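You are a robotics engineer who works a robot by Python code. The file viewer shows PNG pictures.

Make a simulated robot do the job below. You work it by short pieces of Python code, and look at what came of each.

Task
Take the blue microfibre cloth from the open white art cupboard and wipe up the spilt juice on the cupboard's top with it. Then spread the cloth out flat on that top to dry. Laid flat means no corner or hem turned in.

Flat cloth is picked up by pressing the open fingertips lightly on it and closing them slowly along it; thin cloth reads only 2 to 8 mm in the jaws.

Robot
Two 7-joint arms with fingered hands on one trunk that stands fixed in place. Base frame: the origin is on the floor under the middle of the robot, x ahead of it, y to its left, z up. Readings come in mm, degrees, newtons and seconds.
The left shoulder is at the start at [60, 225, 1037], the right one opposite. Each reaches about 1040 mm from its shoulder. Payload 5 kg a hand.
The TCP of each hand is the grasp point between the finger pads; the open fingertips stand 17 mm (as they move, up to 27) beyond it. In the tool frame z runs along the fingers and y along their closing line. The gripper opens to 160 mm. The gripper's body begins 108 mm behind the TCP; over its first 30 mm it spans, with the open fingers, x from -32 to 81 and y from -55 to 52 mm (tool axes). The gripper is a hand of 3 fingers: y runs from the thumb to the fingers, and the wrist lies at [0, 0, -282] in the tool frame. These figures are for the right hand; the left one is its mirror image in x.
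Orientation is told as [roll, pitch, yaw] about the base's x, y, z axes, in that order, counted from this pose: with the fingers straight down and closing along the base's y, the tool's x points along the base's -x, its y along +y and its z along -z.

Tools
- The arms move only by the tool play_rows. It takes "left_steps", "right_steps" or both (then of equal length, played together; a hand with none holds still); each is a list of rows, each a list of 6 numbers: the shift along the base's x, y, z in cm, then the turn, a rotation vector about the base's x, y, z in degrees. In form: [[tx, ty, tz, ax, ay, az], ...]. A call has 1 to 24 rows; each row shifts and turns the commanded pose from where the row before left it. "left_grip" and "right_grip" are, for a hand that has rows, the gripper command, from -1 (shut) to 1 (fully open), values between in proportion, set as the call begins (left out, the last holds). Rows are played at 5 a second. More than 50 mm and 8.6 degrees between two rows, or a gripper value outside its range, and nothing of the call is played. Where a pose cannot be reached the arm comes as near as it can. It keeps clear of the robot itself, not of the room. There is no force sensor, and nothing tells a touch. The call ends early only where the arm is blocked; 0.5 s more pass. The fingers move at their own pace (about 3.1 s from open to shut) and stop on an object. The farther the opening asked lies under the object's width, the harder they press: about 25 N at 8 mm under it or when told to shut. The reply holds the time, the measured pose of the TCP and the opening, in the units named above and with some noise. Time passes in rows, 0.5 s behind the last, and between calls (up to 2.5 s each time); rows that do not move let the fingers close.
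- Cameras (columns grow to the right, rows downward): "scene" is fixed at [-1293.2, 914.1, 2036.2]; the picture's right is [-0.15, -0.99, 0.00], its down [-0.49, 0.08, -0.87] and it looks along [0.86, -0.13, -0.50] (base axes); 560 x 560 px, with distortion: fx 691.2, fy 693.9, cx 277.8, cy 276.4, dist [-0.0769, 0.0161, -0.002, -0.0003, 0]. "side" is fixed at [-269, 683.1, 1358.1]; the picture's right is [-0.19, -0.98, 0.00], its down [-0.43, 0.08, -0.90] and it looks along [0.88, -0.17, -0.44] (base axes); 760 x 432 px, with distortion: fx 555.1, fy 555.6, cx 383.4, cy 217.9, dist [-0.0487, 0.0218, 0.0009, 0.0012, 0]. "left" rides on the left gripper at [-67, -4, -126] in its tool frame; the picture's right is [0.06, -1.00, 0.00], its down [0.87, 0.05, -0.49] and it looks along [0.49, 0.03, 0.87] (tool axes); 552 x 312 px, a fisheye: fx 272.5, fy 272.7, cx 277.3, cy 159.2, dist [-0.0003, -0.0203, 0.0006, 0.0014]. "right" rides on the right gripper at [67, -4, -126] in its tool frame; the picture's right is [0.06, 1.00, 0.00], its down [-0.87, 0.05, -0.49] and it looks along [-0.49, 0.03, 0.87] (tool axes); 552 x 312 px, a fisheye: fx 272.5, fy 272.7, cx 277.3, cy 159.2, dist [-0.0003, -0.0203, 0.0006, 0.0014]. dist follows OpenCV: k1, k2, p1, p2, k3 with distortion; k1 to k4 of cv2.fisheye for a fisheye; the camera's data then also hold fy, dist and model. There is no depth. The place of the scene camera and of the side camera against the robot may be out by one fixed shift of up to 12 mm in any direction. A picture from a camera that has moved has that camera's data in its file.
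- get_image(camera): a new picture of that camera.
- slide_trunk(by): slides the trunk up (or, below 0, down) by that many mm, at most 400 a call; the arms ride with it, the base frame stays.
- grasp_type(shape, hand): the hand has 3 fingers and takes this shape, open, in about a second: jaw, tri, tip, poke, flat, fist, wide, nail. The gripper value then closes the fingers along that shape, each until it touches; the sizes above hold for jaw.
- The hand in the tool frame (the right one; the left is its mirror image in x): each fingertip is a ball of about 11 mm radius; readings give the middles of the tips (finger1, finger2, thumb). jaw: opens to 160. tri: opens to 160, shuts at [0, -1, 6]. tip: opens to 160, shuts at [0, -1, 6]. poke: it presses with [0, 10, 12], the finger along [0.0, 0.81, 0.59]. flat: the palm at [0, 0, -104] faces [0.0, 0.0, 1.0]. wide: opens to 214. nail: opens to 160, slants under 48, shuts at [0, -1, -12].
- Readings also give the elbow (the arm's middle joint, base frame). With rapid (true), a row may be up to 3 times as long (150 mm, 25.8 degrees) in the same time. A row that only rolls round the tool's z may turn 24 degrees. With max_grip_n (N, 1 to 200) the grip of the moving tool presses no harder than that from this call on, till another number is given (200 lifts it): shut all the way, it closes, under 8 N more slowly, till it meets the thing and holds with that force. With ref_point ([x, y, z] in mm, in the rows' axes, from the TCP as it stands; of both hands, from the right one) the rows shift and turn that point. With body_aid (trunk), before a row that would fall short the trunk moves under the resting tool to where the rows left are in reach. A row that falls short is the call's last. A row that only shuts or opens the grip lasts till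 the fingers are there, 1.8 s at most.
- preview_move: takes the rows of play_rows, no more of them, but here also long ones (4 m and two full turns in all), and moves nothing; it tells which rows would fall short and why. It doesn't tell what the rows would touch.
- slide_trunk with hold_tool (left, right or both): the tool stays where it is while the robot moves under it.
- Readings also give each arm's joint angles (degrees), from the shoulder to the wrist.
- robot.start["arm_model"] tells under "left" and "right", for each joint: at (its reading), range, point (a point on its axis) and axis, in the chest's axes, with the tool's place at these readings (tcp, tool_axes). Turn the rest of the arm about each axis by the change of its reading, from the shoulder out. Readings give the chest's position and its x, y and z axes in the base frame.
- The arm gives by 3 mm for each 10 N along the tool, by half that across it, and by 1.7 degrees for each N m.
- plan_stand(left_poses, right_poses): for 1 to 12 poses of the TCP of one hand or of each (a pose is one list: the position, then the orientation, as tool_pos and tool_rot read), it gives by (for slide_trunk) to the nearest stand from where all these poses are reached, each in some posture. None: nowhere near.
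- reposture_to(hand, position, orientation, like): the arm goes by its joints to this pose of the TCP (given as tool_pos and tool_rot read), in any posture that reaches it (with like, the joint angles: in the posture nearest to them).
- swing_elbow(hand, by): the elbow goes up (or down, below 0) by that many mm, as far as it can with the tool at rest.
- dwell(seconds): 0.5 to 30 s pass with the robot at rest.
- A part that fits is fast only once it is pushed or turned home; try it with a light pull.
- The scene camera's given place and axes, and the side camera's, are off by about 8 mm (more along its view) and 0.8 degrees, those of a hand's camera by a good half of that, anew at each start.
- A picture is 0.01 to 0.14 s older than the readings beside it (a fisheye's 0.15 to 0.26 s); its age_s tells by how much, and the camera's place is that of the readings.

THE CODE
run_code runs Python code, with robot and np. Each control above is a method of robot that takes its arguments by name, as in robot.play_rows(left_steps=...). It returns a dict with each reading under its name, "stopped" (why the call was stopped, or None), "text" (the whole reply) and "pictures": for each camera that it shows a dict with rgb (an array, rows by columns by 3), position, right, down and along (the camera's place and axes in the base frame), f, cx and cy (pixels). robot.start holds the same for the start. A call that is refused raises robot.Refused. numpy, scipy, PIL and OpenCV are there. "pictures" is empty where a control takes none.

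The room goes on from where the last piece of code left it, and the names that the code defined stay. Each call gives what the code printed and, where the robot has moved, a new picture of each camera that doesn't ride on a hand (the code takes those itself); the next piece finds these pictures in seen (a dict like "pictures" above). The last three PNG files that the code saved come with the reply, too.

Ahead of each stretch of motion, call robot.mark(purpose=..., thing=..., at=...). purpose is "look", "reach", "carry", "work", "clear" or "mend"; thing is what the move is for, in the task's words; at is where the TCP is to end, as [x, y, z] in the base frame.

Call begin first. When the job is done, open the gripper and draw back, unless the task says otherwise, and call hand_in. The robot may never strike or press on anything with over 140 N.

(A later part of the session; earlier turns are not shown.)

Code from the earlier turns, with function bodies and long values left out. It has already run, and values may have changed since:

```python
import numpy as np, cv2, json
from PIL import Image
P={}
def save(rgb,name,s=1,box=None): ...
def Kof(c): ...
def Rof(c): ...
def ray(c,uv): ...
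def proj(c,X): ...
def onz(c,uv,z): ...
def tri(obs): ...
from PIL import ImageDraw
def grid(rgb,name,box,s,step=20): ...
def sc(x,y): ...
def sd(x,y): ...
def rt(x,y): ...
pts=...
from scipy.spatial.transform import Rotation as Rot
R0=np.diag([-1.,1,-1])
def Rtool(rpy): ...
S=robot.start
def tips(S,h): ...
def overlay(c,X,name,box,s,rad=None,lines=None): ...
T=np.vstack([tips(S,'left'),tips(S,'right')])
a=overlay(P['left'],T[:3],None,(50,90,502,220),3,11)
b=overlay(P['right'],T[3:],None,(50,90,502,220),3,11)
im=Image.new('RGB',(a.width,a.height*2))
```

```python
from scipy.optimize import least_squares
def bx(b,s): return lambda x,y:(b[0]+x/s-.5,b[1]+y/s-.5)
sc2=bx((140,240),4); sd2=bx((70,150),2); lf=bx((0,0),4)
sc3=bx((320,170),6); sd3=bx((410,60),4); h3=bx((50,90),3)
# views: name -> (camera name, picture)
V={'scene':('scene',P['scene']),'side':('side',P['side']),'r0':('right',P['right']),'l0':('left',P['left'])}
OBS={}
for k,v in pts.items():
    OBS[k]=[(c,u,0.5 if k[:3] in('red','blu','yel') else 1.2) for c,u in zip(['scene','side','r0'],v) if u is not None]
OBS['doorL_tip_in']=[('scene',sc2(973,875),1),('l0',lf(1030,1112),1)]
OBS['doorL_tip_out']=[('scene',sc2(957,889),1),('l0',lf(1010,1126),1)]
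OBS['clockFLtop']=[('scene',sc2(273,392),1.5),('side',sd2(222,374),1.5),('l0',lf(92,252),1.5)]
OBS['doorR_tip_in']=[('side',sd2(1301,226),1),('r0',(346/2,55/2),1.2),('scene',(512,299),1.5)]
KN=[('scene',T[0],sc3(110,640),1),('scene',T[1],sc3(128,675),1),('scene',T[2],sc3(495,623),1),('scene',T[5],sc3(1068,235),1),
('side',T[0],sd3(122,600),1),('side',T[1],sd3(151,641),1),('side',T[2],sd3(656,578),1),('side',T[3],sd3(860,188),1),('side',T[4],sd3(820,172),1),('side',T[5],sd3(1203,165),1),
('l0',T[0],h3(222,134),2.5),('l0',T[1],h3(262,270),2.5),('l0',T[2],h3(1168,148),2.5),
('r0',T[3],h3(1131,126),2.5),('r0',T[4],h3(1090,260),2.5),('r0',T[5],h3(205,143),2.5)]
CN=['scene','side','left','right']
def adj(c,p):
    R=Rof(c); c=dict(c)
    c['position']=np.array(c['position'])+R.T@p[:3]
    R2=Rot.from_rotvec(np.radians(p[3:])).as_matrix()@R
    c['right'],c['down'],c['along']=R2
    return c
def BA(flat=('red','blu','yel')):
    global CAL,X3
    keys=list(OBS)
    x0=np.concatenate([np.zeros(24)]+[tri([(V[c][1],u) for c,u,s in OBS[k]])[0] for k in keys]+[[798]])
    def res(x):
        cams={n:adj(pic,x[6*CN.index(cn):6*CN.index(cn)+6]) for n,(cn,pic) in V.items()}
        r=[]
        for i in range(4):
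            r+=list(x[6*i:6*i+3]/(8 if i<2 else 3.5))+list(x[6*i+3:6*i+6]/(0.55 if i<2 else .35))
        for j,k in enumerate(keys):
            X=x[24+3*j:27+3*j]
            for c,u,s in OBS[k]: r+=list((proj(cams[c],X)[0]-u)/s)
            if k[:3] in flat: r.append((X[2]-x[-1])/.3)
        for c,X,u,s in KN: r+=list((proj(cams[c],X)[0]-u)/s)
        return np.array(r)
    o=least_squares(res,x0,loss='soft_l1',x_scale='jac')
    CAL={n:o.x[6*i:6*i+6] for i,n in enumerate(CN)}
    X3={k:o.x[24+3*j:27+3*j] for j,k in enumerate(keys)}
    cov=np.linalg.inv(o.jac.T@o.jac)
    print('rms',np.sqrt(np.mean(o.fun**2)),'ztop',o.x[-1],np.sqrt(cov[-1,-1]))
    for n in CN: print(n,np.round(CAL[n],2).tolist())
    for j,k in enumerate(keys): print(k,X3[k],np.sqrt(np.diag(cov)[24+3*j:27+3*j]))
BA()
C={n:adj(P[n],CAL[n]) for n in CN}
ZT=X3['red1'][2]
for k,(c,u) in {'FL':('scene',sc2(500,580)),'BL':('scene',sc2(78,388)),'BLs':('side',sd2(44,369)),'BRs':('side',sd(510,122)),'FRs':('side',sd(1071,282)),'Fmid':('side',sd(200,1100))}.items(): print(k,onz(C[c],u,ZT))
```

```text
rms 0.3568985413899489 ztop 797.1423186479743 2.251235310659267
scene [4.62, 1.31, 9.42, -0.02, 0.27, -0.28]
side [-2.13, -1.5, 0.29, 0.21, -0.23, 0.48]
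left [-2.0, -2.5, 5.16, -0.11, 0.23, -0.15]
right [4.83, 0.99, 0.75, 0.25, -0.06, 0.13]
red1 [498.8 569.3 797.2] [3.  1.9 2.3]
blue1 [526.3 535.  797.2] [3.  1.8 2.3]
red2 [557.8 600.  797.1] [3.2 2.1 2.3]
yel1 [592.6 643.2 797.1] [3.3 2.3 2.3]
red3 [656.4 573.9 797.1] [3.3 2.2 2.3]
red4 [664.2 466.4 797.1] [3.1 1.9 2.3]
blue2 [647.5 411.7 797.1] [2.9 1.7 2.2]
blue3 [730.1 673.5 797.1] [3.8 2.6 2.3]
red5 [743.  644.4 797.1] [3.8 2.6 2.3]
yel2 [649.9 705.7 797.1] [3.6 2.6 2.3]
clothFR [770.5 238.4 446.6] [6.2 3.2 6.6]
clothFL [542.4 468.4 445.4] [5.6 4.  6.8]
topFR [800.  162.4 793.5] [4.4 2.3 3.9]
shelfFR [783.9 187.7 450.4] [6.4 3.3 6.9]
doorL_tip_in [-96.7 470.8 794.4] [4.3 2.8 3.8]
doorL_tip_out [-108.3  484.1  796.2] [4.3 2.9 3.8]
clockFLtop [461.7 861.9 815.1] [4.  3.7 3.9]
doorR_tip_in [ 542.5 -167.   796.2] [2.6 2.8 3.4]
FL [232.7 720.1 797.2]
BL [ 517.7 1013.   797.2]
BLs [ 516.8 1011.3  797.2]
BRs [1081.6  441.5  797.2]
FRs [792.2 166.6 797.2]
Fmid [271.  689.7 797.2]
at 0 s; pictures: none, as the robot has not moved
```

```python
O=np.array([233,721,0.]); ang=np.radians(-44.8)
U=np.array([np.cos(ang),np.sin(ang),0]);W=np.array([-np.sin(ang),np.cos(ang),0]);Z=np.array([0,0,1.])
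def B(u,v,z): return O+u*U+v*W+z*Z
def toC(X): X=np.array(X,float)-O; return np.array([X@U,X@W,X@Z]).T
def ortho(c,z,ur=(-50,850),vr=(-80,450),s=1.2,name=None,step=50):
    us=np.arange(ur[0],ur[1],1/s);vs=np.arange(vr[1],vr[0],-1/s)
    uu,vv=np.meshgrid(us,vs)
    X=O+uu.reshape(-1,1)*U+vv.reshape(-1,1)*W+z*Z
    p=proj(c,X).astype(np.float32).reshape(*uu.shape,2)
    im=Image.fromarray(cv2.remap(c['rgb'],p[...,0],p[...,1],cv2.INTER_CUBIC))
    d=ImageDraw.Draw(im)
    for u in range(int(np.ceil(ur[0]/step))*step,ur[1],step):
        d.text(((u-ur[0])*s+2,2),str(u),fill=(255,255,0))
        for v in range(int(np.ceil(vr[0]/step))*step,vr[1],step):
            x=(u-ur[0])*s;y=(vr[1]-v)*s; d.ellipse([x-1,y-1,x+1,y+1],fill=(0,255,255))
    for v in range(int(np.ceil(vr[0]/step))*step,vr[1],step): d.text((2,(vr[1]-v)*s-5),str(v),fill=(255,255,0))
    if name: im.save(name)
    return im
def stack(ims,name,horiz=False):
    if horiz:
        im=Image.new('RGB',(sum(i.width for i in ims),max(i.height for i in ims)));x=0
        for i in ims: im.paste(i,(x,0));x+=i.width
    else:
        im=Image.new('RGB',(max(i.width for i in ims),sum(i.height for i in ims)));y=0
        for i in ims: im.paste(i,(0,y));y+=i.height
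    im.save(name)
stack([ortho(C['side'],797),ortho(C['scene'],797)],'a.png')
stack([ortho(C['side'],447),ortho(C['scene'],447)],'b.png')
stack([ortho(C['right'],797),ortho(C['right'],447)],'c.png')
for k,v in X3.items(): print(k,toC(v))
print('shoulders',toC([60,225,1037]),toC([60,-225,1037]),'tcps',toC(S['left_tool_pos']),toC(S['right_tool_pos']))
```

```text
red1 [295.5  79.7 797.2]
blue1 [339.2  74.7 797.2]
red2 [315.7 143.  797.1]
yel1 [310.  198.2 797.1]
red3 [404.1 194.  797.1]
red4 [485.4 123.2 797.1]
blue2 [512.   72.6 797.1]
blue3 [386.2 316.6 797.1]
red5 [415.8 305.  797.1]
yel2 [306.6 282.9 797.1]
clothFR [721.5  36.3 446.6]
clothFL [397.6  38.7 445.4]
topFR [796.    3.1 793.5]
shelfFR [766.7   9.7 450.4]
doorL_tip_in [ -57.6 -409.9  794.4]
doorL_tip_out [ -75.2 -408.6  796.2]
clockFLtop [ 63.  261.1 815.1]
doorR_tip_in [ 845.3 -412.   796.2]
shoulders [ 226.7 -473.8 1037. ] [ 543.8 -793.2 1037. ] tcps [ 322.9 -143.8 1049. ] [ 757.8 -252.9 1122.3]
at 0 s; pictures: a.png, b.png, c.png
```

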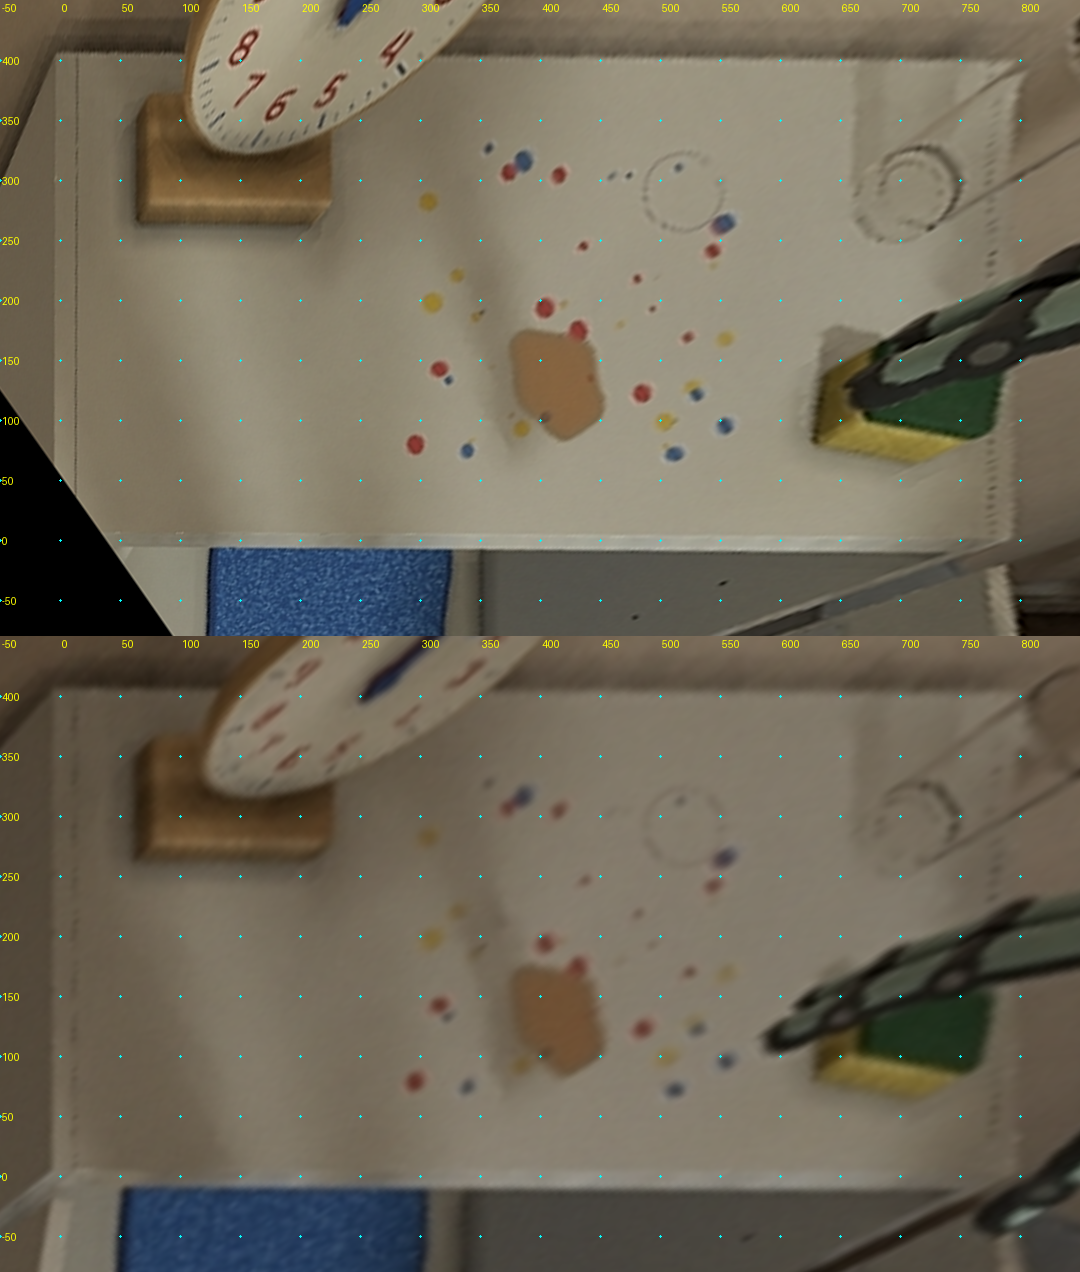

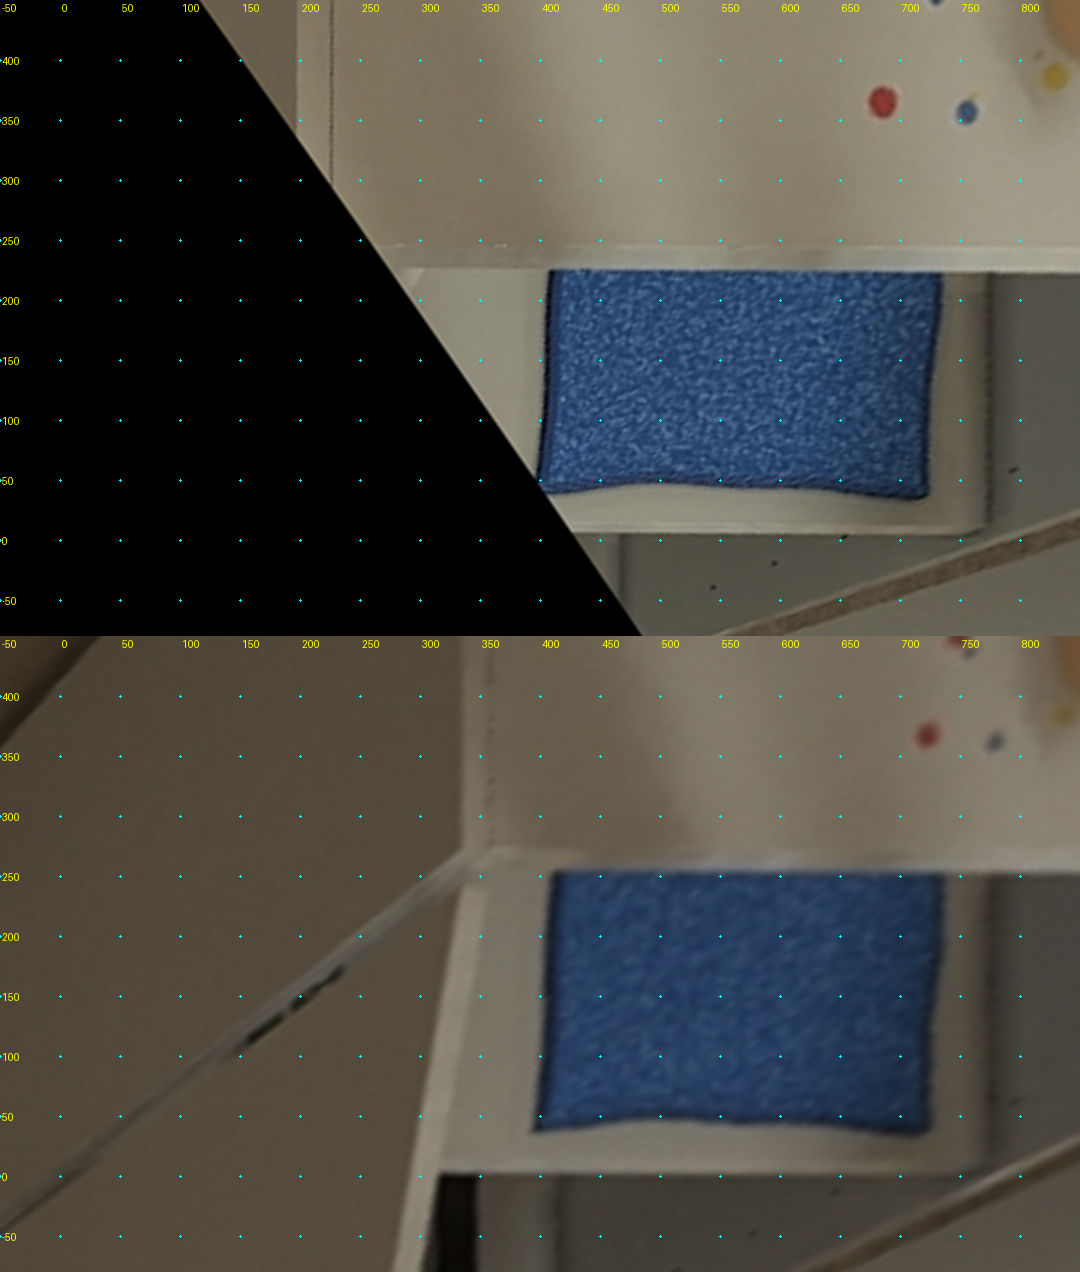

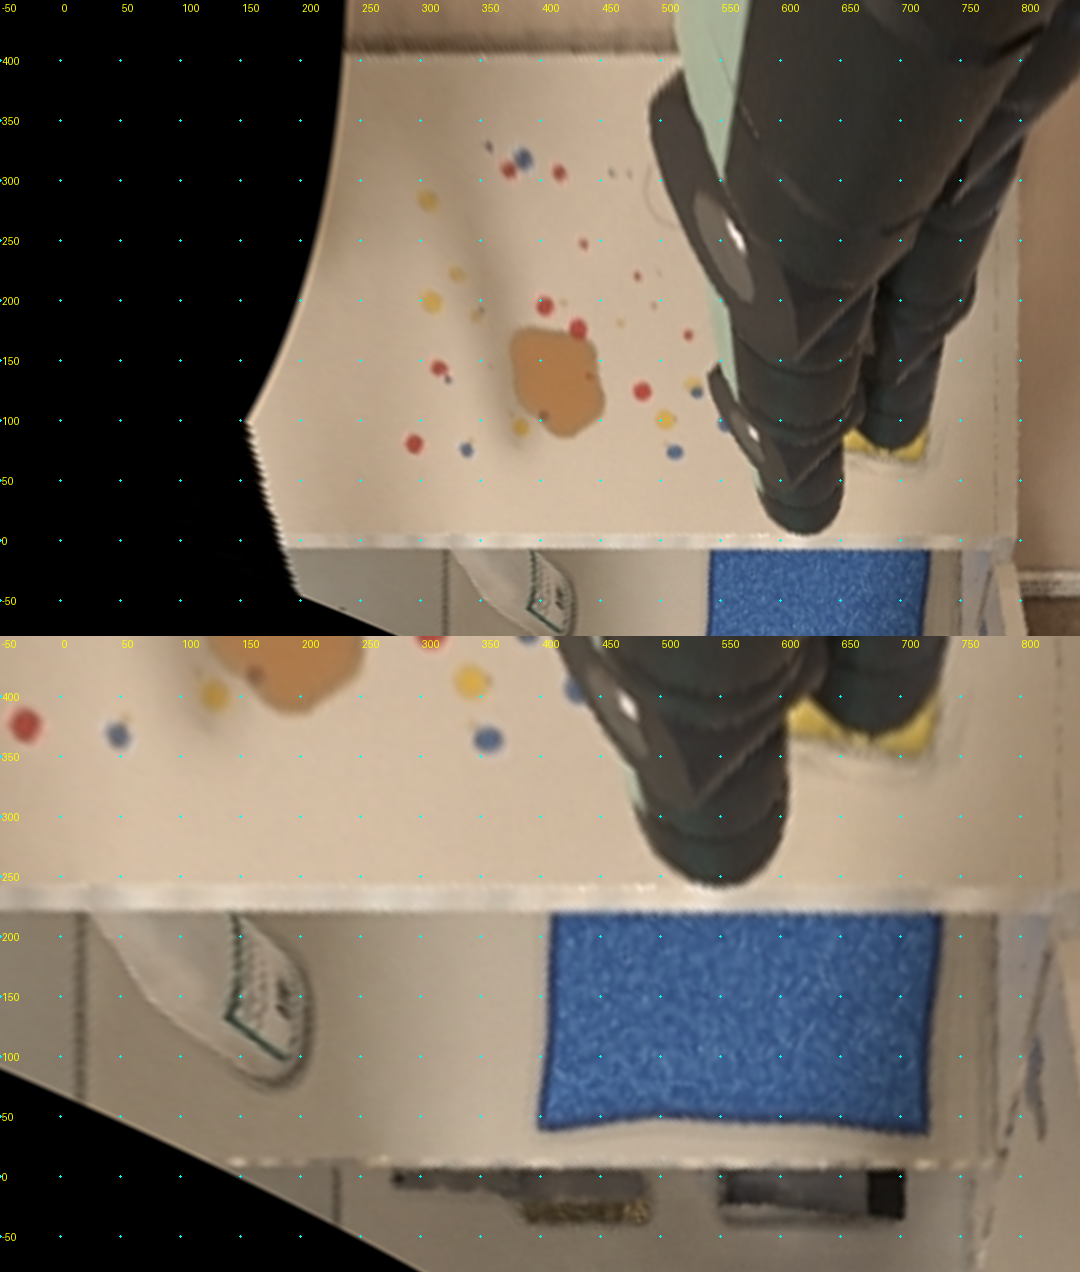

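```python
RC=np.array([U,W,Z]).T   # cupboard -> base
def Rc(tilt,yaw=0,roll=0):
    # tool y along -u, tilt about u so that the fingers point into +v ; yaw about z ; roll about v
    Rb=np.array([[0,-1,0],[-1,0,0],[0,0,-1.]]).T  # columns: x=-v, y=-u, z=-Z
    return RC@Rot.from_euler('z',yaw,degrees=True).as_matrix()@Rot.from_euler('y',roll,degrees=True).as_matrix()@Rot.from_euler('x',tilt,degrees=True).as_matrix()@Rb
def rpy(R): return Rot.from_matrix(R@R0.T).as_euler('xyz',degrees=True)
def pose(p,R): return [*map(float,B(*p)),*map(float,rpy(R))]
print(rpy(Rc(0)),rpy(Rc(30)),RC.T@Rc(30))
for t in (20,25,30,35):
    r=robot.plan_stand(left_poses=[pose((445,70,462),Rc(t))],right_poses=[pose((680,70,462),Rc(t))])
    print(t,r)
AM=S['arm_model']
def fk(h,q,zc):
    m=AM[h];R=np.eye(3);t=np.zeros(3);pts=[]
    for i in range(7):
        p=np.array(m['point'][i]);a=np.array(m['axis'][i]);a=a/np.linalg.norm(a)
        pts.append(R@p+t)
        Ri=Rot.from_rotvec(a*np.radians(q[i]-m['at'][i])).as_matrix()
        t=t+R@(p-Ri@p);R=R@Ri
    c=np.array([0,0,zc])
    return R@np.array(m['tcp'])+t+c,R@np.array(m['tool_axes']).T,np.array(pts)+c
for h in('left','right'):
    p,R,J=fk(h,AM[h]['at'],1037.5);print(p,R,toC(J),np.linalg.norm(J[3]-J[1]),np.linalg.norm(J[5]-J[3]))
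def delta(p0,Ra,p1,Rb): return [*map(float,(np.array(p1)-p0)/10),*map(float,Rot.from_matrix(Rb@Ra.T).as_rotvec(degrees=True))]
r=robot.preview_move(left_steps=[delta(S['left_tool_pos'],Rtool(S['left_tool_rot']),B(445,-40,800),Rc(28))],right_steps=[delta(S['right_tool_pos'],Rtool(S['right_tool_rot']),B(680,-40,800),Rc(30))])
print(r)
```

```text
[ 0.   0.  45.2] [ -0.  -30.   45.2] [[ 0.  -1.  -0. ]
 [-0.9 -0.   0.5]
 [-0.5  0.  -0.9]]
20 {'stopped': None, 'text': 'by: None', 'by': None, 'pictures': {}}
25 {'stopped': None, 'text': 'by: None', 'by': None, 'pictures': {}}
30 {'stopped': None, 'text': 'by: None', 'by': None, 'pictures': {}}
35 {'stopped': None, 'text': 'by: -300.0', 'by': -300.0, 'pictures': {}}
[ 360.2  391.3 1050.6] [[-1.  0.  0.]
 [ 0.  1.  0.]
 [-0.  0. -1.]] [[ 268.2 -515.6  877.2]
 [ 226.9 -474.1 1037.6]
 [ 187.7 -467.6 1151.4]
 [ 115.6 -419.2 1421.6]
 [ 180.6 -319.  1416.4]
 [ 322.6 -144.3 1332.3]
 [ 322.6 -144.3 1262.3]] 403.55272270175556 355.43688609934674
[ 592.7    6.9 1123.5] [[-1. -0.  0.]
 [-0.  1.  0.]
 [-0.  0. -1.]] [[ 502.5 -751.5  877.1]
 [ 543.7 -793.2 1037.6]
 [ 585.2 -745.1 1140. ]
 [ 683.  -598.2 1362.3]
 [ 714.9 -489.7 1401.3]
 [ 758.6 -253.5 1405.3]
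 [ 758.5 -253.5 1335.3]] 403.53013518199606 355.4672136779987
{'stopped': None, 'text': 'every row is in reach\nleft fingertips at the last pose, as now bent (base frame): [[467.0, 455.0, 803.0], [448.0, 436.0, 789.0], [587.0, 316.0, 796.0]]\nright fingertips at the last pose, as now bent (base frame): [[617.0, 270.0, 787.0], [635.0, 288.0, 802.0], [755.0, 150.0, 796.0]]', 'every row is in reach': '', 'left fingertips at the last pose, as now bent (base frame)': [[467.0, 455.0, 803.0], [448.0, 436.0, 789.0], [587.0, 316.0, 796.0]], 'right fingertips at the last pose, as now bent (base frame)': [[617.0, 270.0, 787.0], [635.0, 288.0, 802.0], [755.0, 150.0, 796.0]], 'pictures': {}}
at 0 s; pictures: scene, side
```

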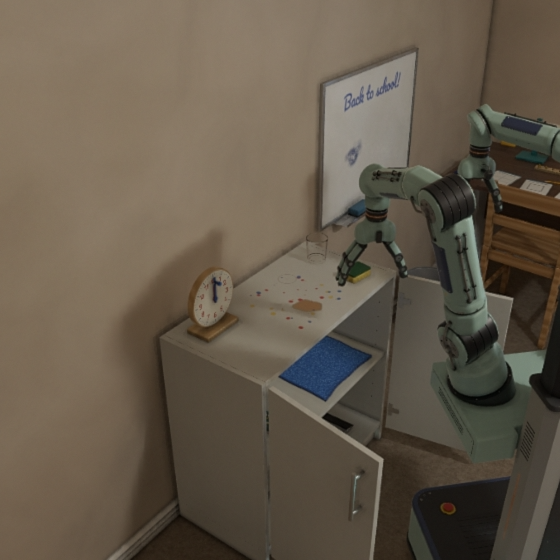

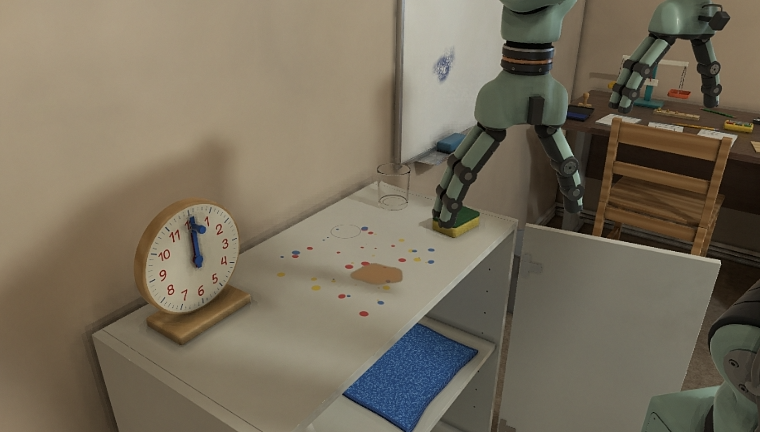

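```python
def jac(h,q,zc):
    p,R,J=fk(h,q,zc);Jm=np.zeros((6,7))
    for i in range(7):
        q2=np.array(q,float);q2[i]+=.01;p2,R2,_=fk(h,q2,zc)
        Jm[:3,i]=(p2-p)/.01;Jm[3:,i]=Rot.from_matrix(R2@R.T).as_rotvec()*300/.01
    return p,R,Jm
def ik(h,q,zc,p1,R1,n=25):
    q=np.array(q,float);lim=np.array(AM[h]['range'])
    for it in range(n):
        p,R,Jm=jac(h,q,zc)
        e=np.r_[p1-p,Rot.from_matrix(R1@R.T).as_rotvec()*300]
        if np.linalg.norm(e)<.2:break
        dq=Jm.T@np.linalg.solve(Jm@Jm.T+.05*np.eye(6),e)
        dq*=min(1,8/np.abs(dq).max())
        q=np.clip(q+dq,lim[:,0],lim[:,1])
    return q,np.linalg.norm(e)
from scipy.spatial.transform import Slerp
def sim(h,q,wps,n=6):
    # wps: list of (pC,R,zc)
    for a,b in zip(wps[:-1],wps[1:]):
        sl=Slerp([0,1],Rot.from_matrix([a[1],b[1]]))
        for t in np.linspace(0,1,n+1)[1:]:
            p=B(*(np.array(a[0])*(1-t)+np.array(b[0])*t));zc=a[2]*(1-t)+b[2]*t
            q,e=ik(h,q,zc,p,sl(t).as_matrix())
        J=toC(fk(h,q,zc)[2])
        print(h,np.array(b[0]),'e %.1f'%e,'q',np.round(q),'elb',np.round(J[3]),'wr',np.round(J[5]))
    return q
pl=toC(S['left_tool_pos']);pr=toC(S['right_tool_pos'])
for zc in (800,740):
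    dz=zc-1037.5
    sim('left',AM['left']['at'],[(pl+[0,0,dz],Rtool([0,0,0]),zc),((445,-40,560),Rc(28),zc),((445,70,462),Rc(28),zc),((445,-100,600),Rc(40),zc),((445,-150,900),Rc(50),zc)])
    sim('right',AM['right']['at'],[(pr+[0,0,dz],Rtool([0,0,0]),zc),((680,-40,560),Rc(33),zc),((680,70,462),Rc(33),zc),((640,-100,600),Rc(40),zc),((640,-150,900),Rc(50),zc)])
for t in (20,25,30): print(t,robot.plan_stand(left_poses=[pose((445,70,462),Rc(t))])['by'])
for t in (30,31,32,33,34): print(t,robot.plan_stand(right_poses=[pose((675,68,462),Rc(t))])['by'])
```

```text
left [445 -40 560] e 134.0 q [  41.   31.   38.  133. -121.   62.  172.] elb [ 195. -169. 1062.] wr [ 445. -172.  809.]
left [445  70 462] e 0.0 q [  64.   65.   62.  115. -146.   87.  167.] elb [114. -89. 837.] wr [445. -62. 711.]
left [ 445 -100  600] e 1.3 q [  57.   60.   76.  147. -163.  131.  172.] elb [156. -87. 888.] wr [ 446. -280.  816.]
left [ 445 -150  900] e 0.0 q [  60.   31.  118.  134. -136.  143.  149.] elb [ 131. -198. 1079.] wr [ 445. -366. 1081.]
right [680 -40 560] e 0.0 q [-26.  62.   7.  84. -54.  20. -71.] elb [ 706. -483. 1001.] wr [ 680. -194.  796.]
right [680  70 462] e 0.2 q [-24.  89.  17.  44. -53.  35. -92.] elb [ 678. -414.  830.] wr [680. -84. 698.]
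right [ 640 -100  600] e 0.0 q [-47.  53. -18. 105. -48.  -8. -48.] elb [ 605. -513. 1083.] wr [ 640. -281.  816.]
right [ 640 -150  900] e 0.0 q [-27.  22.  17. 106. -48.  25. -72.] elb [ 681. -708. 1170.] wr [ 640. -366. 1081.]
left [445 -40 560] e 100.8 q [  23.   18.   20.  132. -102.   49.  172.] elb [ 214. -242. 1070.] wr [ 445. -172.  809.]
left [445  70 462] e 0.0 q [  62.   54.   61.  116. -135.   81.  169.] elb [ 120. -101.  850.] wr [445. -62. 711.]
left [ 445 -100  600] e 0.2 q [  58.   52.   86.  146. -149.  126.  172.] elb [ 143. -107.  885.] wr [ 445. -281.  816.]
left [ 445 -150  900] e 0.0 q [  68.   24.  126.  125. -128.  137.  144.] elb [ 113. -242. 1050.] wr [ 445. -366. 1081.]
right [680 -40 560] e 0.0 q [-25.  58.  11.  83. -52.  27. -78.] elb [ 710. -504.  967.] wr [ 680. -194.  796.]
right [680  70 462] e 0.1 q [-25.  83.  16.  47. -51.  39. -93.] elb [ 680. -420.  813.] wr [680. -84. 698.]
right [ 640 -100  600] e 0.0 q [-40.  46.  -6. 104. -53.   5. -54.] elb [ 647. -552. 1047.] wr [ 640. -281.  816.]
right [ 640 -150  900] e 0.0 q [-26.  20.  21.  98. -44.  35. -82.] elb [ 680. -718. 1112.] wr [ 640. -366. 1081.]
20 0.0
25 0.0
30 0.0
30 None
31 None
32 None
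33 -300.0
34 -300.0
at 0 s; pictures: scene, side
```

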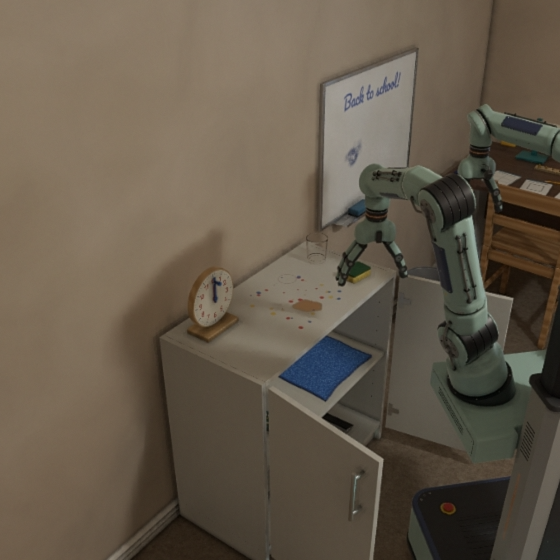

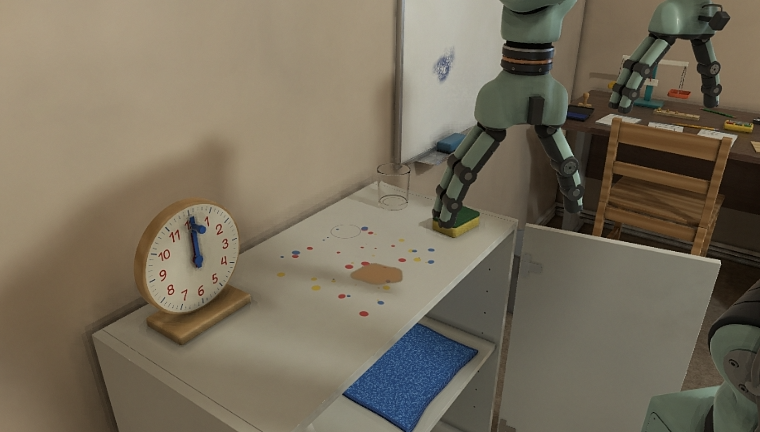

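```python
def selfmotion(h,q,zc,p,R,steps=40,st=4):
    out=[]
    for sg in(1,-1):
        qq=q.copy();prev=None
        for i in range(steps):
            _,_,Jm=jac(h,qq,zc);n=np.linalg.svd(Jm)[2][-1]
            if prev is None: n=n*sg*np.sign(n[2])
            elif n@prev<0:n=-n
            prev=n
            q2,e=ik(h,qq+n*st,zc,p,R)
            if e>1 or np.linalg.norm(q2-qq)<1:break
            qq=q2
            if i%5==4: out.append((sg*i,qq.copy()))
    return [x[1] for x in sorted(out+[(0,q)],key=lambda x:x[0])]
FL=Rot.from_euler('z',180,degrees=True).as_matrix()
zc=760;dz=zc-1037.5
for name,F in(('A',np.eye(3)),('B',FL)):
    w=[(pl+[0,0,dz],Rtool([0,0,0]),zc)]
    if name=='B': w.append(((380,-90,680),Rtool([0,0,-70]),zc))
    w+=[((445,-20,560),Rc(25)@F,zc),((445,70,462),Rc(27)@F,zc)]
    q=sim('left',AM['left']['at'],w)
    for qq in selfmotion('left',q,zc,B(445,70,462),Rc(27)@F):
        print('   ',np.round(qq),np.round(toC(fk('left',qq,zc)[2][3])))
    rows=[delta(B(*a[0]),a[1],B(*b[0]),b[1]) for a,b in zip(w[:-1],w[1:])]
    print(robot.preview_move(left_steps=rows)['text'])
```

```text
left [445 -20 560] e 76.9 q [ 18.  21.  11. 128. -96.  43. 172.] elb [ 229. -231. 1083.] wr [ 445. -139.  816.]
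left [445  70 462] e 0.0 q [  60.   54.   57.  115. -134.   77.  171.] elb [129. -99. 871.] wr [445. -58. 713.]
    [  60.   54.   57.  115. -134.   77.  171.] [129. -99. 871.]
    [  65.   61.   66.  115. -141.   88.  163.] [108. -93. 821.]
    [  68.   69.   74.  115. -150.   99.  154.] [ 96. -93. 768.]
    [  70.   77.   81.  115. -159.  110.  145.] [ 92. -96. 716.]
every row is in reach
left fingertips at the last pose, as now bent (base frame): [[544.0, 533.0, 742.0], [526.0, 514.0, 728.0], [664.0, 394.0, 736.0]]
left [380 -90 680] e 0.0 q [ 18.   4.   6. 118. -42.  66.   3.] elb [ 166. -320. 1128.] wr [380. -90. 962.]
left [445 -20 560] e 0.0 q [ 11.  21.   2. 128. -94.  39.   7.] elb [ 243. -241. 1089.] wr [ 445. -139.  815.]
left [445  70 462] e 0.0 q [  17.   37.   -2.  115. -110.   32.   20.] elb [ 287. -165. 1013.] wr [445. -58. 713.]
    [ -17.   48.  -47.  115. -170.    2.  110.] [ 429. -239. 1018.]
    [ -17.   47.  -47.  115. -161.    2.  102.] [ 427. -238. 1019.]
    [ -16.   47.  -46.  115. -147.    2.   88.] [ 424. -236. 1020.]
    [ -16.   47.  -45.  115. -134.    3.   73.] [ 421. -234. 1021.]
    [ -15.   46.  -43.  115. -120.    4.   58.] [ 414. -231. 1022.]
    [ -11.   44.  -39.  115. -109.    8.   44.] [ 397. -222. 1025.]
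    [  -4.   40.  -28.  115. -105.   15.   32.] [ 362. -203. 1027.]
    [   6.   38.  -15.  115. -107.   24.   25.] [ 323. -183. 1023.]
    [  17.   37.   -2.  115. -110.   32.   20.] [ 287. -165. 1013.]
    [  27.   37.   11.  115. -113.   41.   15.] [ 252. -148.  997.]
    [  38.   39.   24.  115. -117.   49.    9.] [ 217. -133.  975.]
    [  47.   43.   37.  115. -122.   58.    4.] [ 184. -119.  946.]
    [  55.   48.   49.  115. -128.   68.   -3.] [ 152. -106.  909.]
    [  61.   55.   59.  115. -135.   79.  -10.] [126. -97. 864.]
    [  66.   63.   67.  115. -142.   90.  -18.] [106. -93. 813.]
    [  69.   70.   75.  115. -151.  101.  -27.] [ 94. -93. 760.]
    [  70.   78.   82.  115. -160.  111.  -37.] [ 92. -97. 709.]
every row is in reach
left fingertips at the last pose, as now bent (base frame): [[655.0, 386.0, 728.0], [673.0, 405.0, 742.0], [534.0, 524.0, 736.0]]
at 0 s; pictures: scene, side
```

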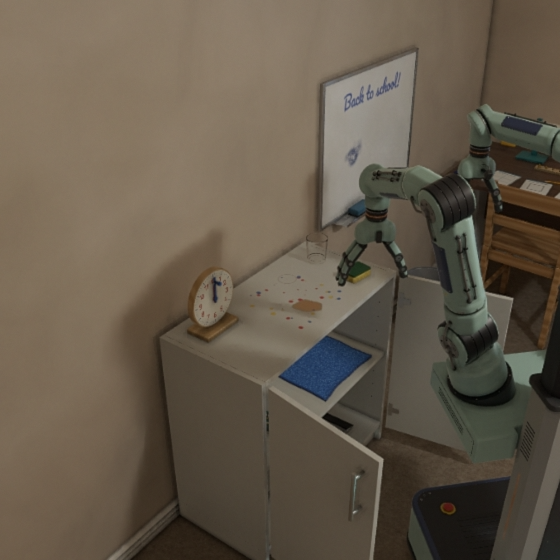

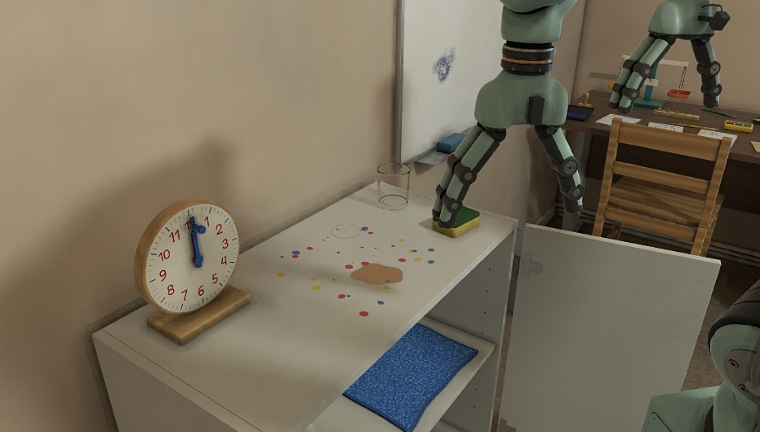

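```python
from scipy.interpolate import PchipInterpolator
def RR(tilt,roll=0,yaw=0): return Rc(tilt,yaw,-roll)      # right: roll>0 leans wrist outward (thumb lower)
def RL(tilt,roll=0,yaw=0): return Rc(tilt,yaw,roll)@FL
# check sign: wrist must go outward
print(RC.T@RR(30,10)@[0,0,-282],RC.T@RL(30,10)@[0,0,-282])
```

```text
[ -42.4 -141.   240.5] [  42.4 -141.   240.5]
at 0 s; pictures: none, as the robot has not moved
```

```python
def RR(tilt,roll=0,yaw=0): return Rc(tilt,yaw,roll)
def RL(tilt,roll=0,yaw=0): return Rc(tilt,yaw,-roll)@FL
ZS=445.
BOX={'top':((-5,3,779),(797,405,797)),'sideL':((-5,3,0),(13,405,797)),'sideR':((777,3,0),(797,405,797)),'shelf':((13,10,427),(777,400,ZS)),
 'clock':((45,258,797),(245,345,1020)),'sponge':((625,65,797),(745,160,832)),'glass':((660,248,797),(748,335,895)),'wall':((-500,412,0),(1500,500,2500)),'bottle':((135,70,445),(215,150,700))}
DOORS={'doorL':((-8,-10),(-66,-410)),'doorR':((800,-10),(854,-412))}
def dist_env(p):
    out={}
    for k,(a,b) in BOX.items():
        out[k]=np.linalg.norm(np.maximum(0,np.maximum(np.array(a)-p,p-np.array(b))),axis=1)
    for k,(a,b) in DOORS.items():
        a=np.array(a,float);b=np.array(b,float);t=np.clip((p[:,:2]-a)@(b-a)/((b-a)@(b-a)),0,1)
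        dh=np.maximum(0,np.linalg.norm(p[:,:2]-a-t[:,None]*(b-a),axis=1)-10)
        out[k]=np.hypot(dh,np.maximum(0,p[:,2]-798))
    return out
def spheres(h,p,R,gap,J=None):
    m=1 if h=='right' else -1;g=gap/2+11.5
    L=[]
    for x,s in((15,1),(-15,1),(0,-1)):
        L+=[(x,s*g,6,11.5),(x,s*(g+6),-22,14),(x,s*(max(g*.75+8,30)+6),-55,16),(x,s*35,-95,18)]
    L+=[(0,22,-130,36),(0,-22,-130,36),(m*67,-4,-132,26),(0,0,-175,38),(0,0,-220,44),(0,0,-282,56)]
    L=np.array(L,float);c=p+L[:,:3]@R.T;r=L[:,3]
    if J is not None:
        for a,b,ra,rb in((J[5],J[4],50,50),(J[4],J[3],52,70),(J[3],J[1],66,62)):
            t=np.linspace(0,1,6)[:,None];c=np.vstack([c,a*(1-t)+b*t]);r=np.r_[r,np.linspace(ra,rb,6)]
    return toC(c),r
def path(start,wps):
    # start (pC,R); wps list of (pC,R,nrows) -> list of (p base,R) per row
    ts=np.r_[0,np.cumsum([w[2] for w in wps])]
    ps=np.array([start[0]]+[w[0] for w in wps],float)
    t=np.arange(1,ts[-1]+1)
    pp=PchipInterpolator(ts,ps)(t) if len(wps)>1 else ps[0]+(ps[1]-ps[0])*(t/ts[-1])[:,None]
    sl=Slerp(ts,Rot.from_matrix([start[1]]+[w[1] for w in wps]))(t).as_matrix()
    return [(B(*a),b) for a,b in zip(pp,sl)]
def rows_of(start,pa):
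    prev=(B(*start[0]),start[1]);rows=[]
    for x in pa: rows.append(delta(*prev,*x));prev=x
    a=np.array(rows);print('rows',len(a),'max step %.0f mm %.1f deg'%(np.linalg.norm(a[:,:3],axis=1).max()*10,np.linalg.norm(a[:,3:],axis=1).max()))
    return rows
def check(paths,q0,zc,gaps):
    sp={}
    for h,pa in paths.items():
        q=np.array(q0[h],float);best={};emax=0;sp[h]=[]
        for i,(p,R) in enumerate(pa):
            q,e=ik(h,q,zc,p,R);emax=max(emax,e)
            gap=gaps[h](i) if callable(gaps[h]) else gaps[h]
            c,r=spheres(h,p,R,gap,fk(h,q,zc)[2]);sp[h].append((c,r))
            for k,d in dist_env(c).items():
                d=d-r;j=d.argmin()
                if k not in best or d[j]<best[k][0]:best[k]=(round(float(d[j])),i,int(j))
        print(h,'ikerr %.1f'%emax,'q',np.round(q),'elb',np.round(toC(fk(h,q,zc)[2][3])),{k:v for k,v in best.items() if v[0]<70})
    if len(sp)==2:
        print('arm-arm',min((round(float((np.linalg.norm(a[0][:,None]-b[0][None],axis=2)-a[1][:,None]-b[1][None]).min())),i) for i,(a,b) in enumerate(zip(sp['left'],sp['right']))))
DZ=-290;zc=1037.5+DZ
sL=(pl+[0,0,DZ],Rtool(S['left_tool_rot']));sR=(pr+[0,0,DZ],Rtool(S['right_tool_rot']))
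Lend=RL(27,4);Rend=RR(32,4)
mid=Slerp([0,1],Rot.from_matrix([sL[1],Lend]))
paL=path(sL,[((450,-20,545),Lend,18)]);paR=path(sR,[((700,-190,790),Slerp([0,1],Rot.from_matrix([sR[1],Rend]))(5/18).as_matrix(),5),((672,-20,545),Rend,13)])
rL=rows_of(sL,paL);rR=rows_of(sR,paR)
q0={h:AM[h]['at'] for h in('left','right')}
gf=lambda i:max(60,160-10*i)
check({'left':paL,'right':paR},q0,zc,{'left':gf,'right':gf})
for t in (26,28,30,32):
    ex=delta(*paR[-1],B(672,68,462),RR(t,6))
    print(t,robot.preview_move(left_steps=rL+[[0]*6],right_steps=rR+[ex])['text'][:300])
```

```text
rows 18 max step 15 mm 7.5 deg
rows 18 max step 29 mm 3.0 deg
left ikerr 0.0 q [  17.   20.    8.  131. -104.   38.   18.] elb [ 229. -236. 1073.] {'top': (35, 1, 5)}
right ikerr 0.0 q [-23.  63.  15.  77. -48.  30. -84.] elb [ 720. -486.  942.] {'sideR': (52, 17, 9), 'doorR': (16, 0, 8)}
arm-arm (101, 17)
26 every row is in reach
left fingertips at the last pose, as now bent (base frame): [[596.0, 318.0, 830.0], [614.0, 337.0, 844.0], [475.0, 456.0, 825.0]]
right fingertips at the last pose, as now bent (base frame): [[686.0, 352.0, 749.0], [706.0, 370.0, 762.0], [824.0, 233.0, 739.0]]
28 every row is in reach
left fingertips at the last pose, as now bent (base frame): [[596.0, 318.0, 830.0], [614.0, 337.0, 844.0], [475.0, 456.0, 825.0]]
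right fingertips at the last pose, as now bent (base frame): [[686.0, 352.0, 749.0], [706.0, 370.0, 763.0], [824.0, 233.0, 739.0]]
30 every row is in reach
left fingertips at the last pose, as now bent (base frame): [[596.0, 318.0, 830.0], [614.0, 337.0, 844.0], [475.0, 456.0, 825.0]]
right fingertips at the last pose, as now bent (base frame): [[687.0, 353.0, 749.0], [706.0, 370.0, 763.0], [824.0, 233.0, 739.0]]
32 every row is in reach
left fingertips at the last pose, as now bent (base frame): [[596.0, 318.0, 830.0], [614.0, 337.0, 844.0], [475.0, 456.0, 825.0]]
right fingertips at the last pose, as now bent (base frame): [[687.0, 353.0, 748.0], [706.0, 370.0, 764.0], [824.0, 233.0, 739.0]]
at 0 s; pictures: scene, side
```

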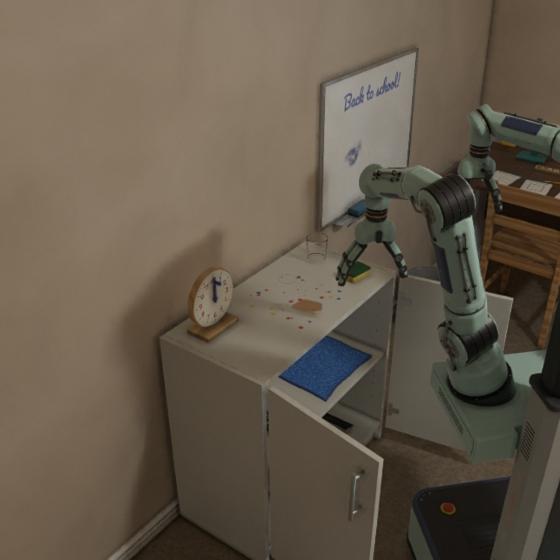

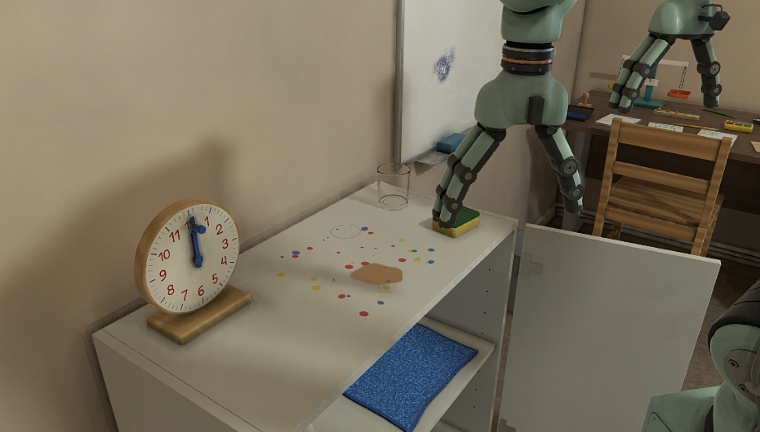

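```python
DZ=-270
sL=(pl+[0,0,DZ],Rtool(S['left_tool_rot']));sR=(pr+[0,0,DZ],Rtool(S['right_tool_rot']))
Lend=RL(26,4);Rend=RR(28,4)
CMD={}
def report(r):
    global LAST
    LAST=r
    print('t',r['time'],'stopped',r['stopped'],'chest',r['chest position'])
    for h in('left','right'):
        p=toC(r[h+'_tool_pos']);s=''
        if h in CMD: s='err %s rot %s'%(p-np.array(CMD[h][0]),RC.T@Rot.from_matrix(Rtool(r[h+'_tool_rot'])@CMD[h][1].T).as_rotvec(degrees=True))
        print(h,p,s,'gap',r[h+'_finger_gap'],'q',r[h+'_joint angles'],'elb',toC(r[h+'_elbow']))
        print('   tips',np.round(toC(tips(r,h)),1).tolist())
def go(L=None,R=None,lg=None,rg=None,dry=False,**kw):
    a=dict(kw);pas={}
    for h,w,g in(('left',L,lg),('right',R,rg)):
        if w is None: continue
        pas[h]=path(CMD[h],w);a[h+'_steps']=rows_of(CMD[h],pas[h])
        if g is not None:a[h+'_grip']=g
    if dry:
        n=len(list(pas.values())[0])
        for h in('left','right'):
            if h not in pas: pas[h]=[(B(*CMD[h][0]),CMD[h][1])]*n
        check(pas,{h:LAST[h+'_joint angles'] for h in pas},LAST['chest position'][2],{h:max(LAST[h+'_finger_gap'],80*(a.get(h+'_grip',-1)+1)) for h in pas})
        print(robot.preview_move(**{k:v for k,v in a.items() if k.endswith('steps')})['text'].split('\nleft fingertips')[0].split('\nright fingertips')[0]);return
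    r=robot.play_rows(**a)
    for h,w in(('left',L),('right',R)):
        if w is not None: CMD[h]=(np.array(w[-1][0],float),w[-1][1])
    if r['stopped']: print(r['text'])
    report(r);return r
def G(gap): return gap/80-1
def look(cams=('left','right')):
    out={}
    for c in cams:
        raw=robot.get_image(camera=c)['pictures'][c];out[c]=adj(raw,CAL[c]);out[c]['raw']=raw
    return out
robot.mark(purpose='reach',thing='blue microfibre cloth',at=B(450,70,462).tolist())
r=robot.slide_trunk(by=DZ)
CMD['left']=sL;CMD['right']=sR
report(r)
ok=all(np.linalg.norm(toC(r[h+'_tool_pos'])-CMD[h][0])<8 for h in CMD) and not r['stopped']
if ok:
    r=go(L=[((450,-20,545),Lend,18)],R=[((700,-190,800),Slerp([0,1],Rot.from_matrix([sR[1],Rend]))(5/18).as_matrix(),5),((672,-20,545),Rend,13)],lg=G(62),rg=G(62))
    H1=look()
    save(H1['left']['rgb'],'left.png',2);save(H1['right']['rgb'],'right.png',2)
```

```text
t 3.9 stopped None chest [0.6, 0.3, 767.3]
left [ 323.  -143.8  779.8] err [0.1 0.1 0.8] rot [0. 0. 0.] gap 159.8 q [20.9, -11.9, 8.7, 119.0, -42.6, 82.2, 60.3] elb [ 116.5 -420.  1152.8]
   tips [[270.5, -68.9, 774.0], [248.0, -89.5, 773.5], [388.0, -209.3, 774.3]]
right [ 758.9 -253.6  853.8] err [ 1.1 -0.7  1.5] rot [0. 0. 0.] gap 159.7 q [-32.1, 38.3, 1.5, 62.0, -53.5, 110.8, -91.2] elb [ 684.1 -598.1 1092.1]
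   tips [[684.9, -200.0, 847.1], [706.0, -179.1, 846.6], [823.7, -319.3, 848.5]]
rows 18 max step 16 mm 7.5 deg
rows 18 max step 29 mm 2.9 deg
t 8.0 stopped None chest [0.5, 0.2, 767.4]
left [450.6 -18.  545.3] err [0.6 2.  0.3] rot [-0.   0.1 -0.1] gap 62.3 q [16.0, 22.7, 5.8, 129.9, -105.8, 36.1, 20.4] elb [ 240.  -226.1 1085.3]
   tips [[493.1, -28.3, 536.5], [492.4, -2.5, 548.9], [408.4, -15.9, 537.8]]
right [671.4 -18.7 544.6] err [-0.6  1.3 -0.4] rot [-0.   0.1 -0. ] gap 62.0 q [-23.0, 66.4, 15.5, 71.2, -47.5, 37.3, -88.7] elb [ 716.4 -472.4  938.1]
   tips [[629.0, -28.5, 535.3], [630.6, -3.0, 549.1], [713.5, -17.1, 536.9]]
at 8 s; pictures: scene, side, left.png, right.png
```

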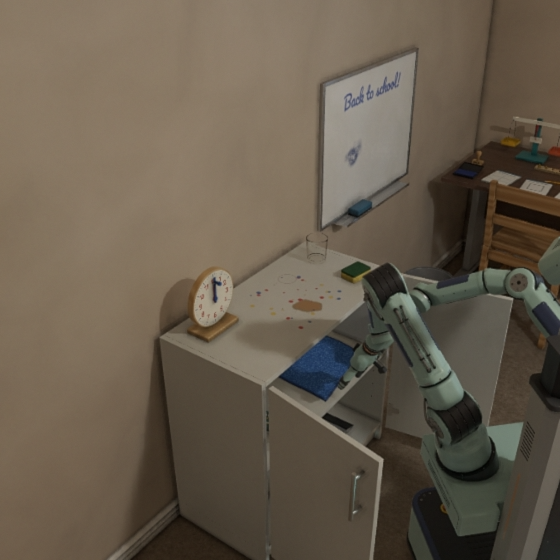

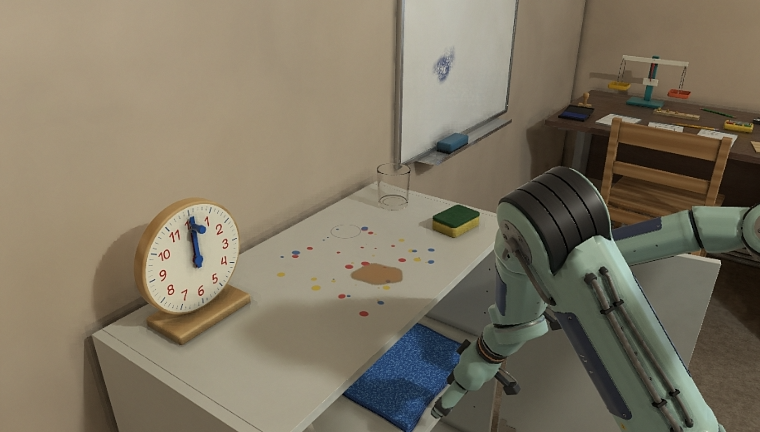

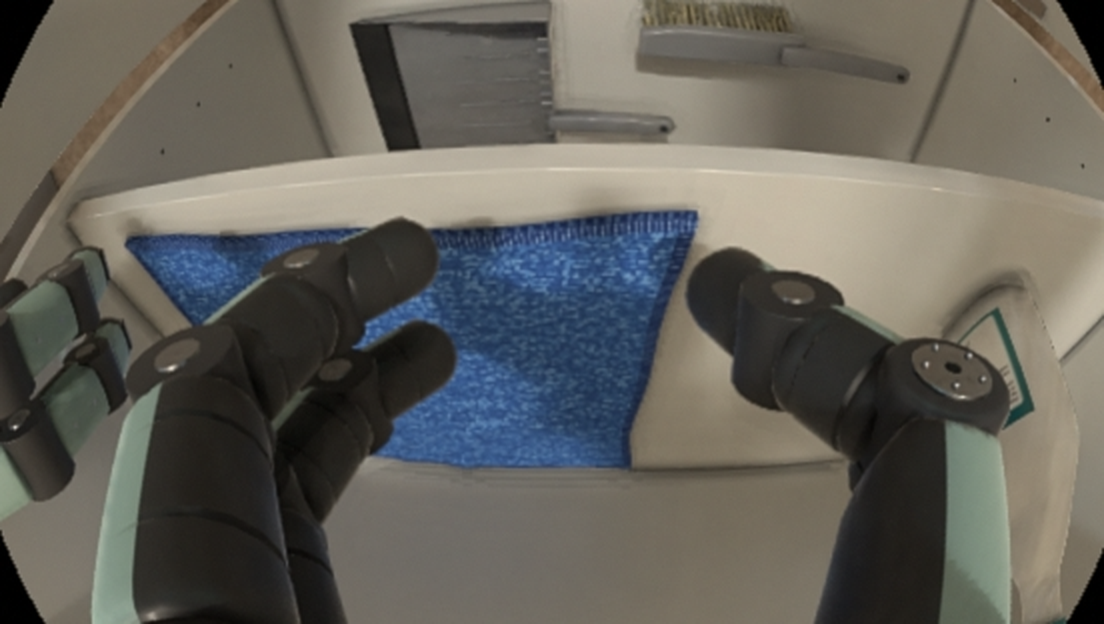

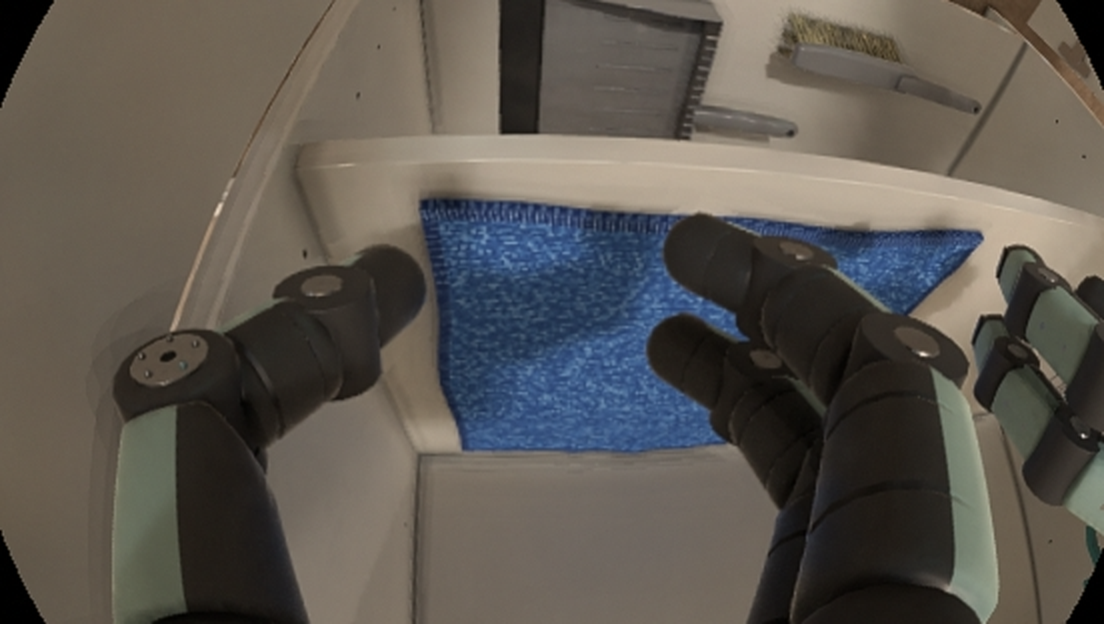

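```python
H1=look()
grid(H1['left']['rgb'],'a.png',(20,80,380,250),4)
grid(H1['right']['rgb'],'b.png',(140,60,510,250),4)
h2=lambda x,y:(x/2-.5,y/2-.5)
for k,a,b in (('FR',(126,240),(420,200)),('FL',(698,212),(984,233)),('shelfFR',(76,215),(300,166))):
    X,e=tri([(H1['left'],h2(*a)),(H1['right'],h2(*b))]);print(k,toC(X),e)
print(toC(onz(H1['left'],h2(631,467),447)),toC(onz(H1['right'],h2(463,450),447)))
stack([ortho(H1['left'],447,(350,800),(-20,430),1.5),ortho(H1['right'],447,(350,800),(-20,430),1.5)],'c.png',True)
```

```text
FR [719.1  32.9 452.4] [0.5, 0.5]
FL [396.6  36.3 452.4] [0.2, 0.2]
shelfFR [775.4  17.4 439.7] [2.4, 2.4]
[407.1 380.5 447. ] [732.3 381.7 447. ]
at 8 s; pictures: a.png, b.png, c.png
```

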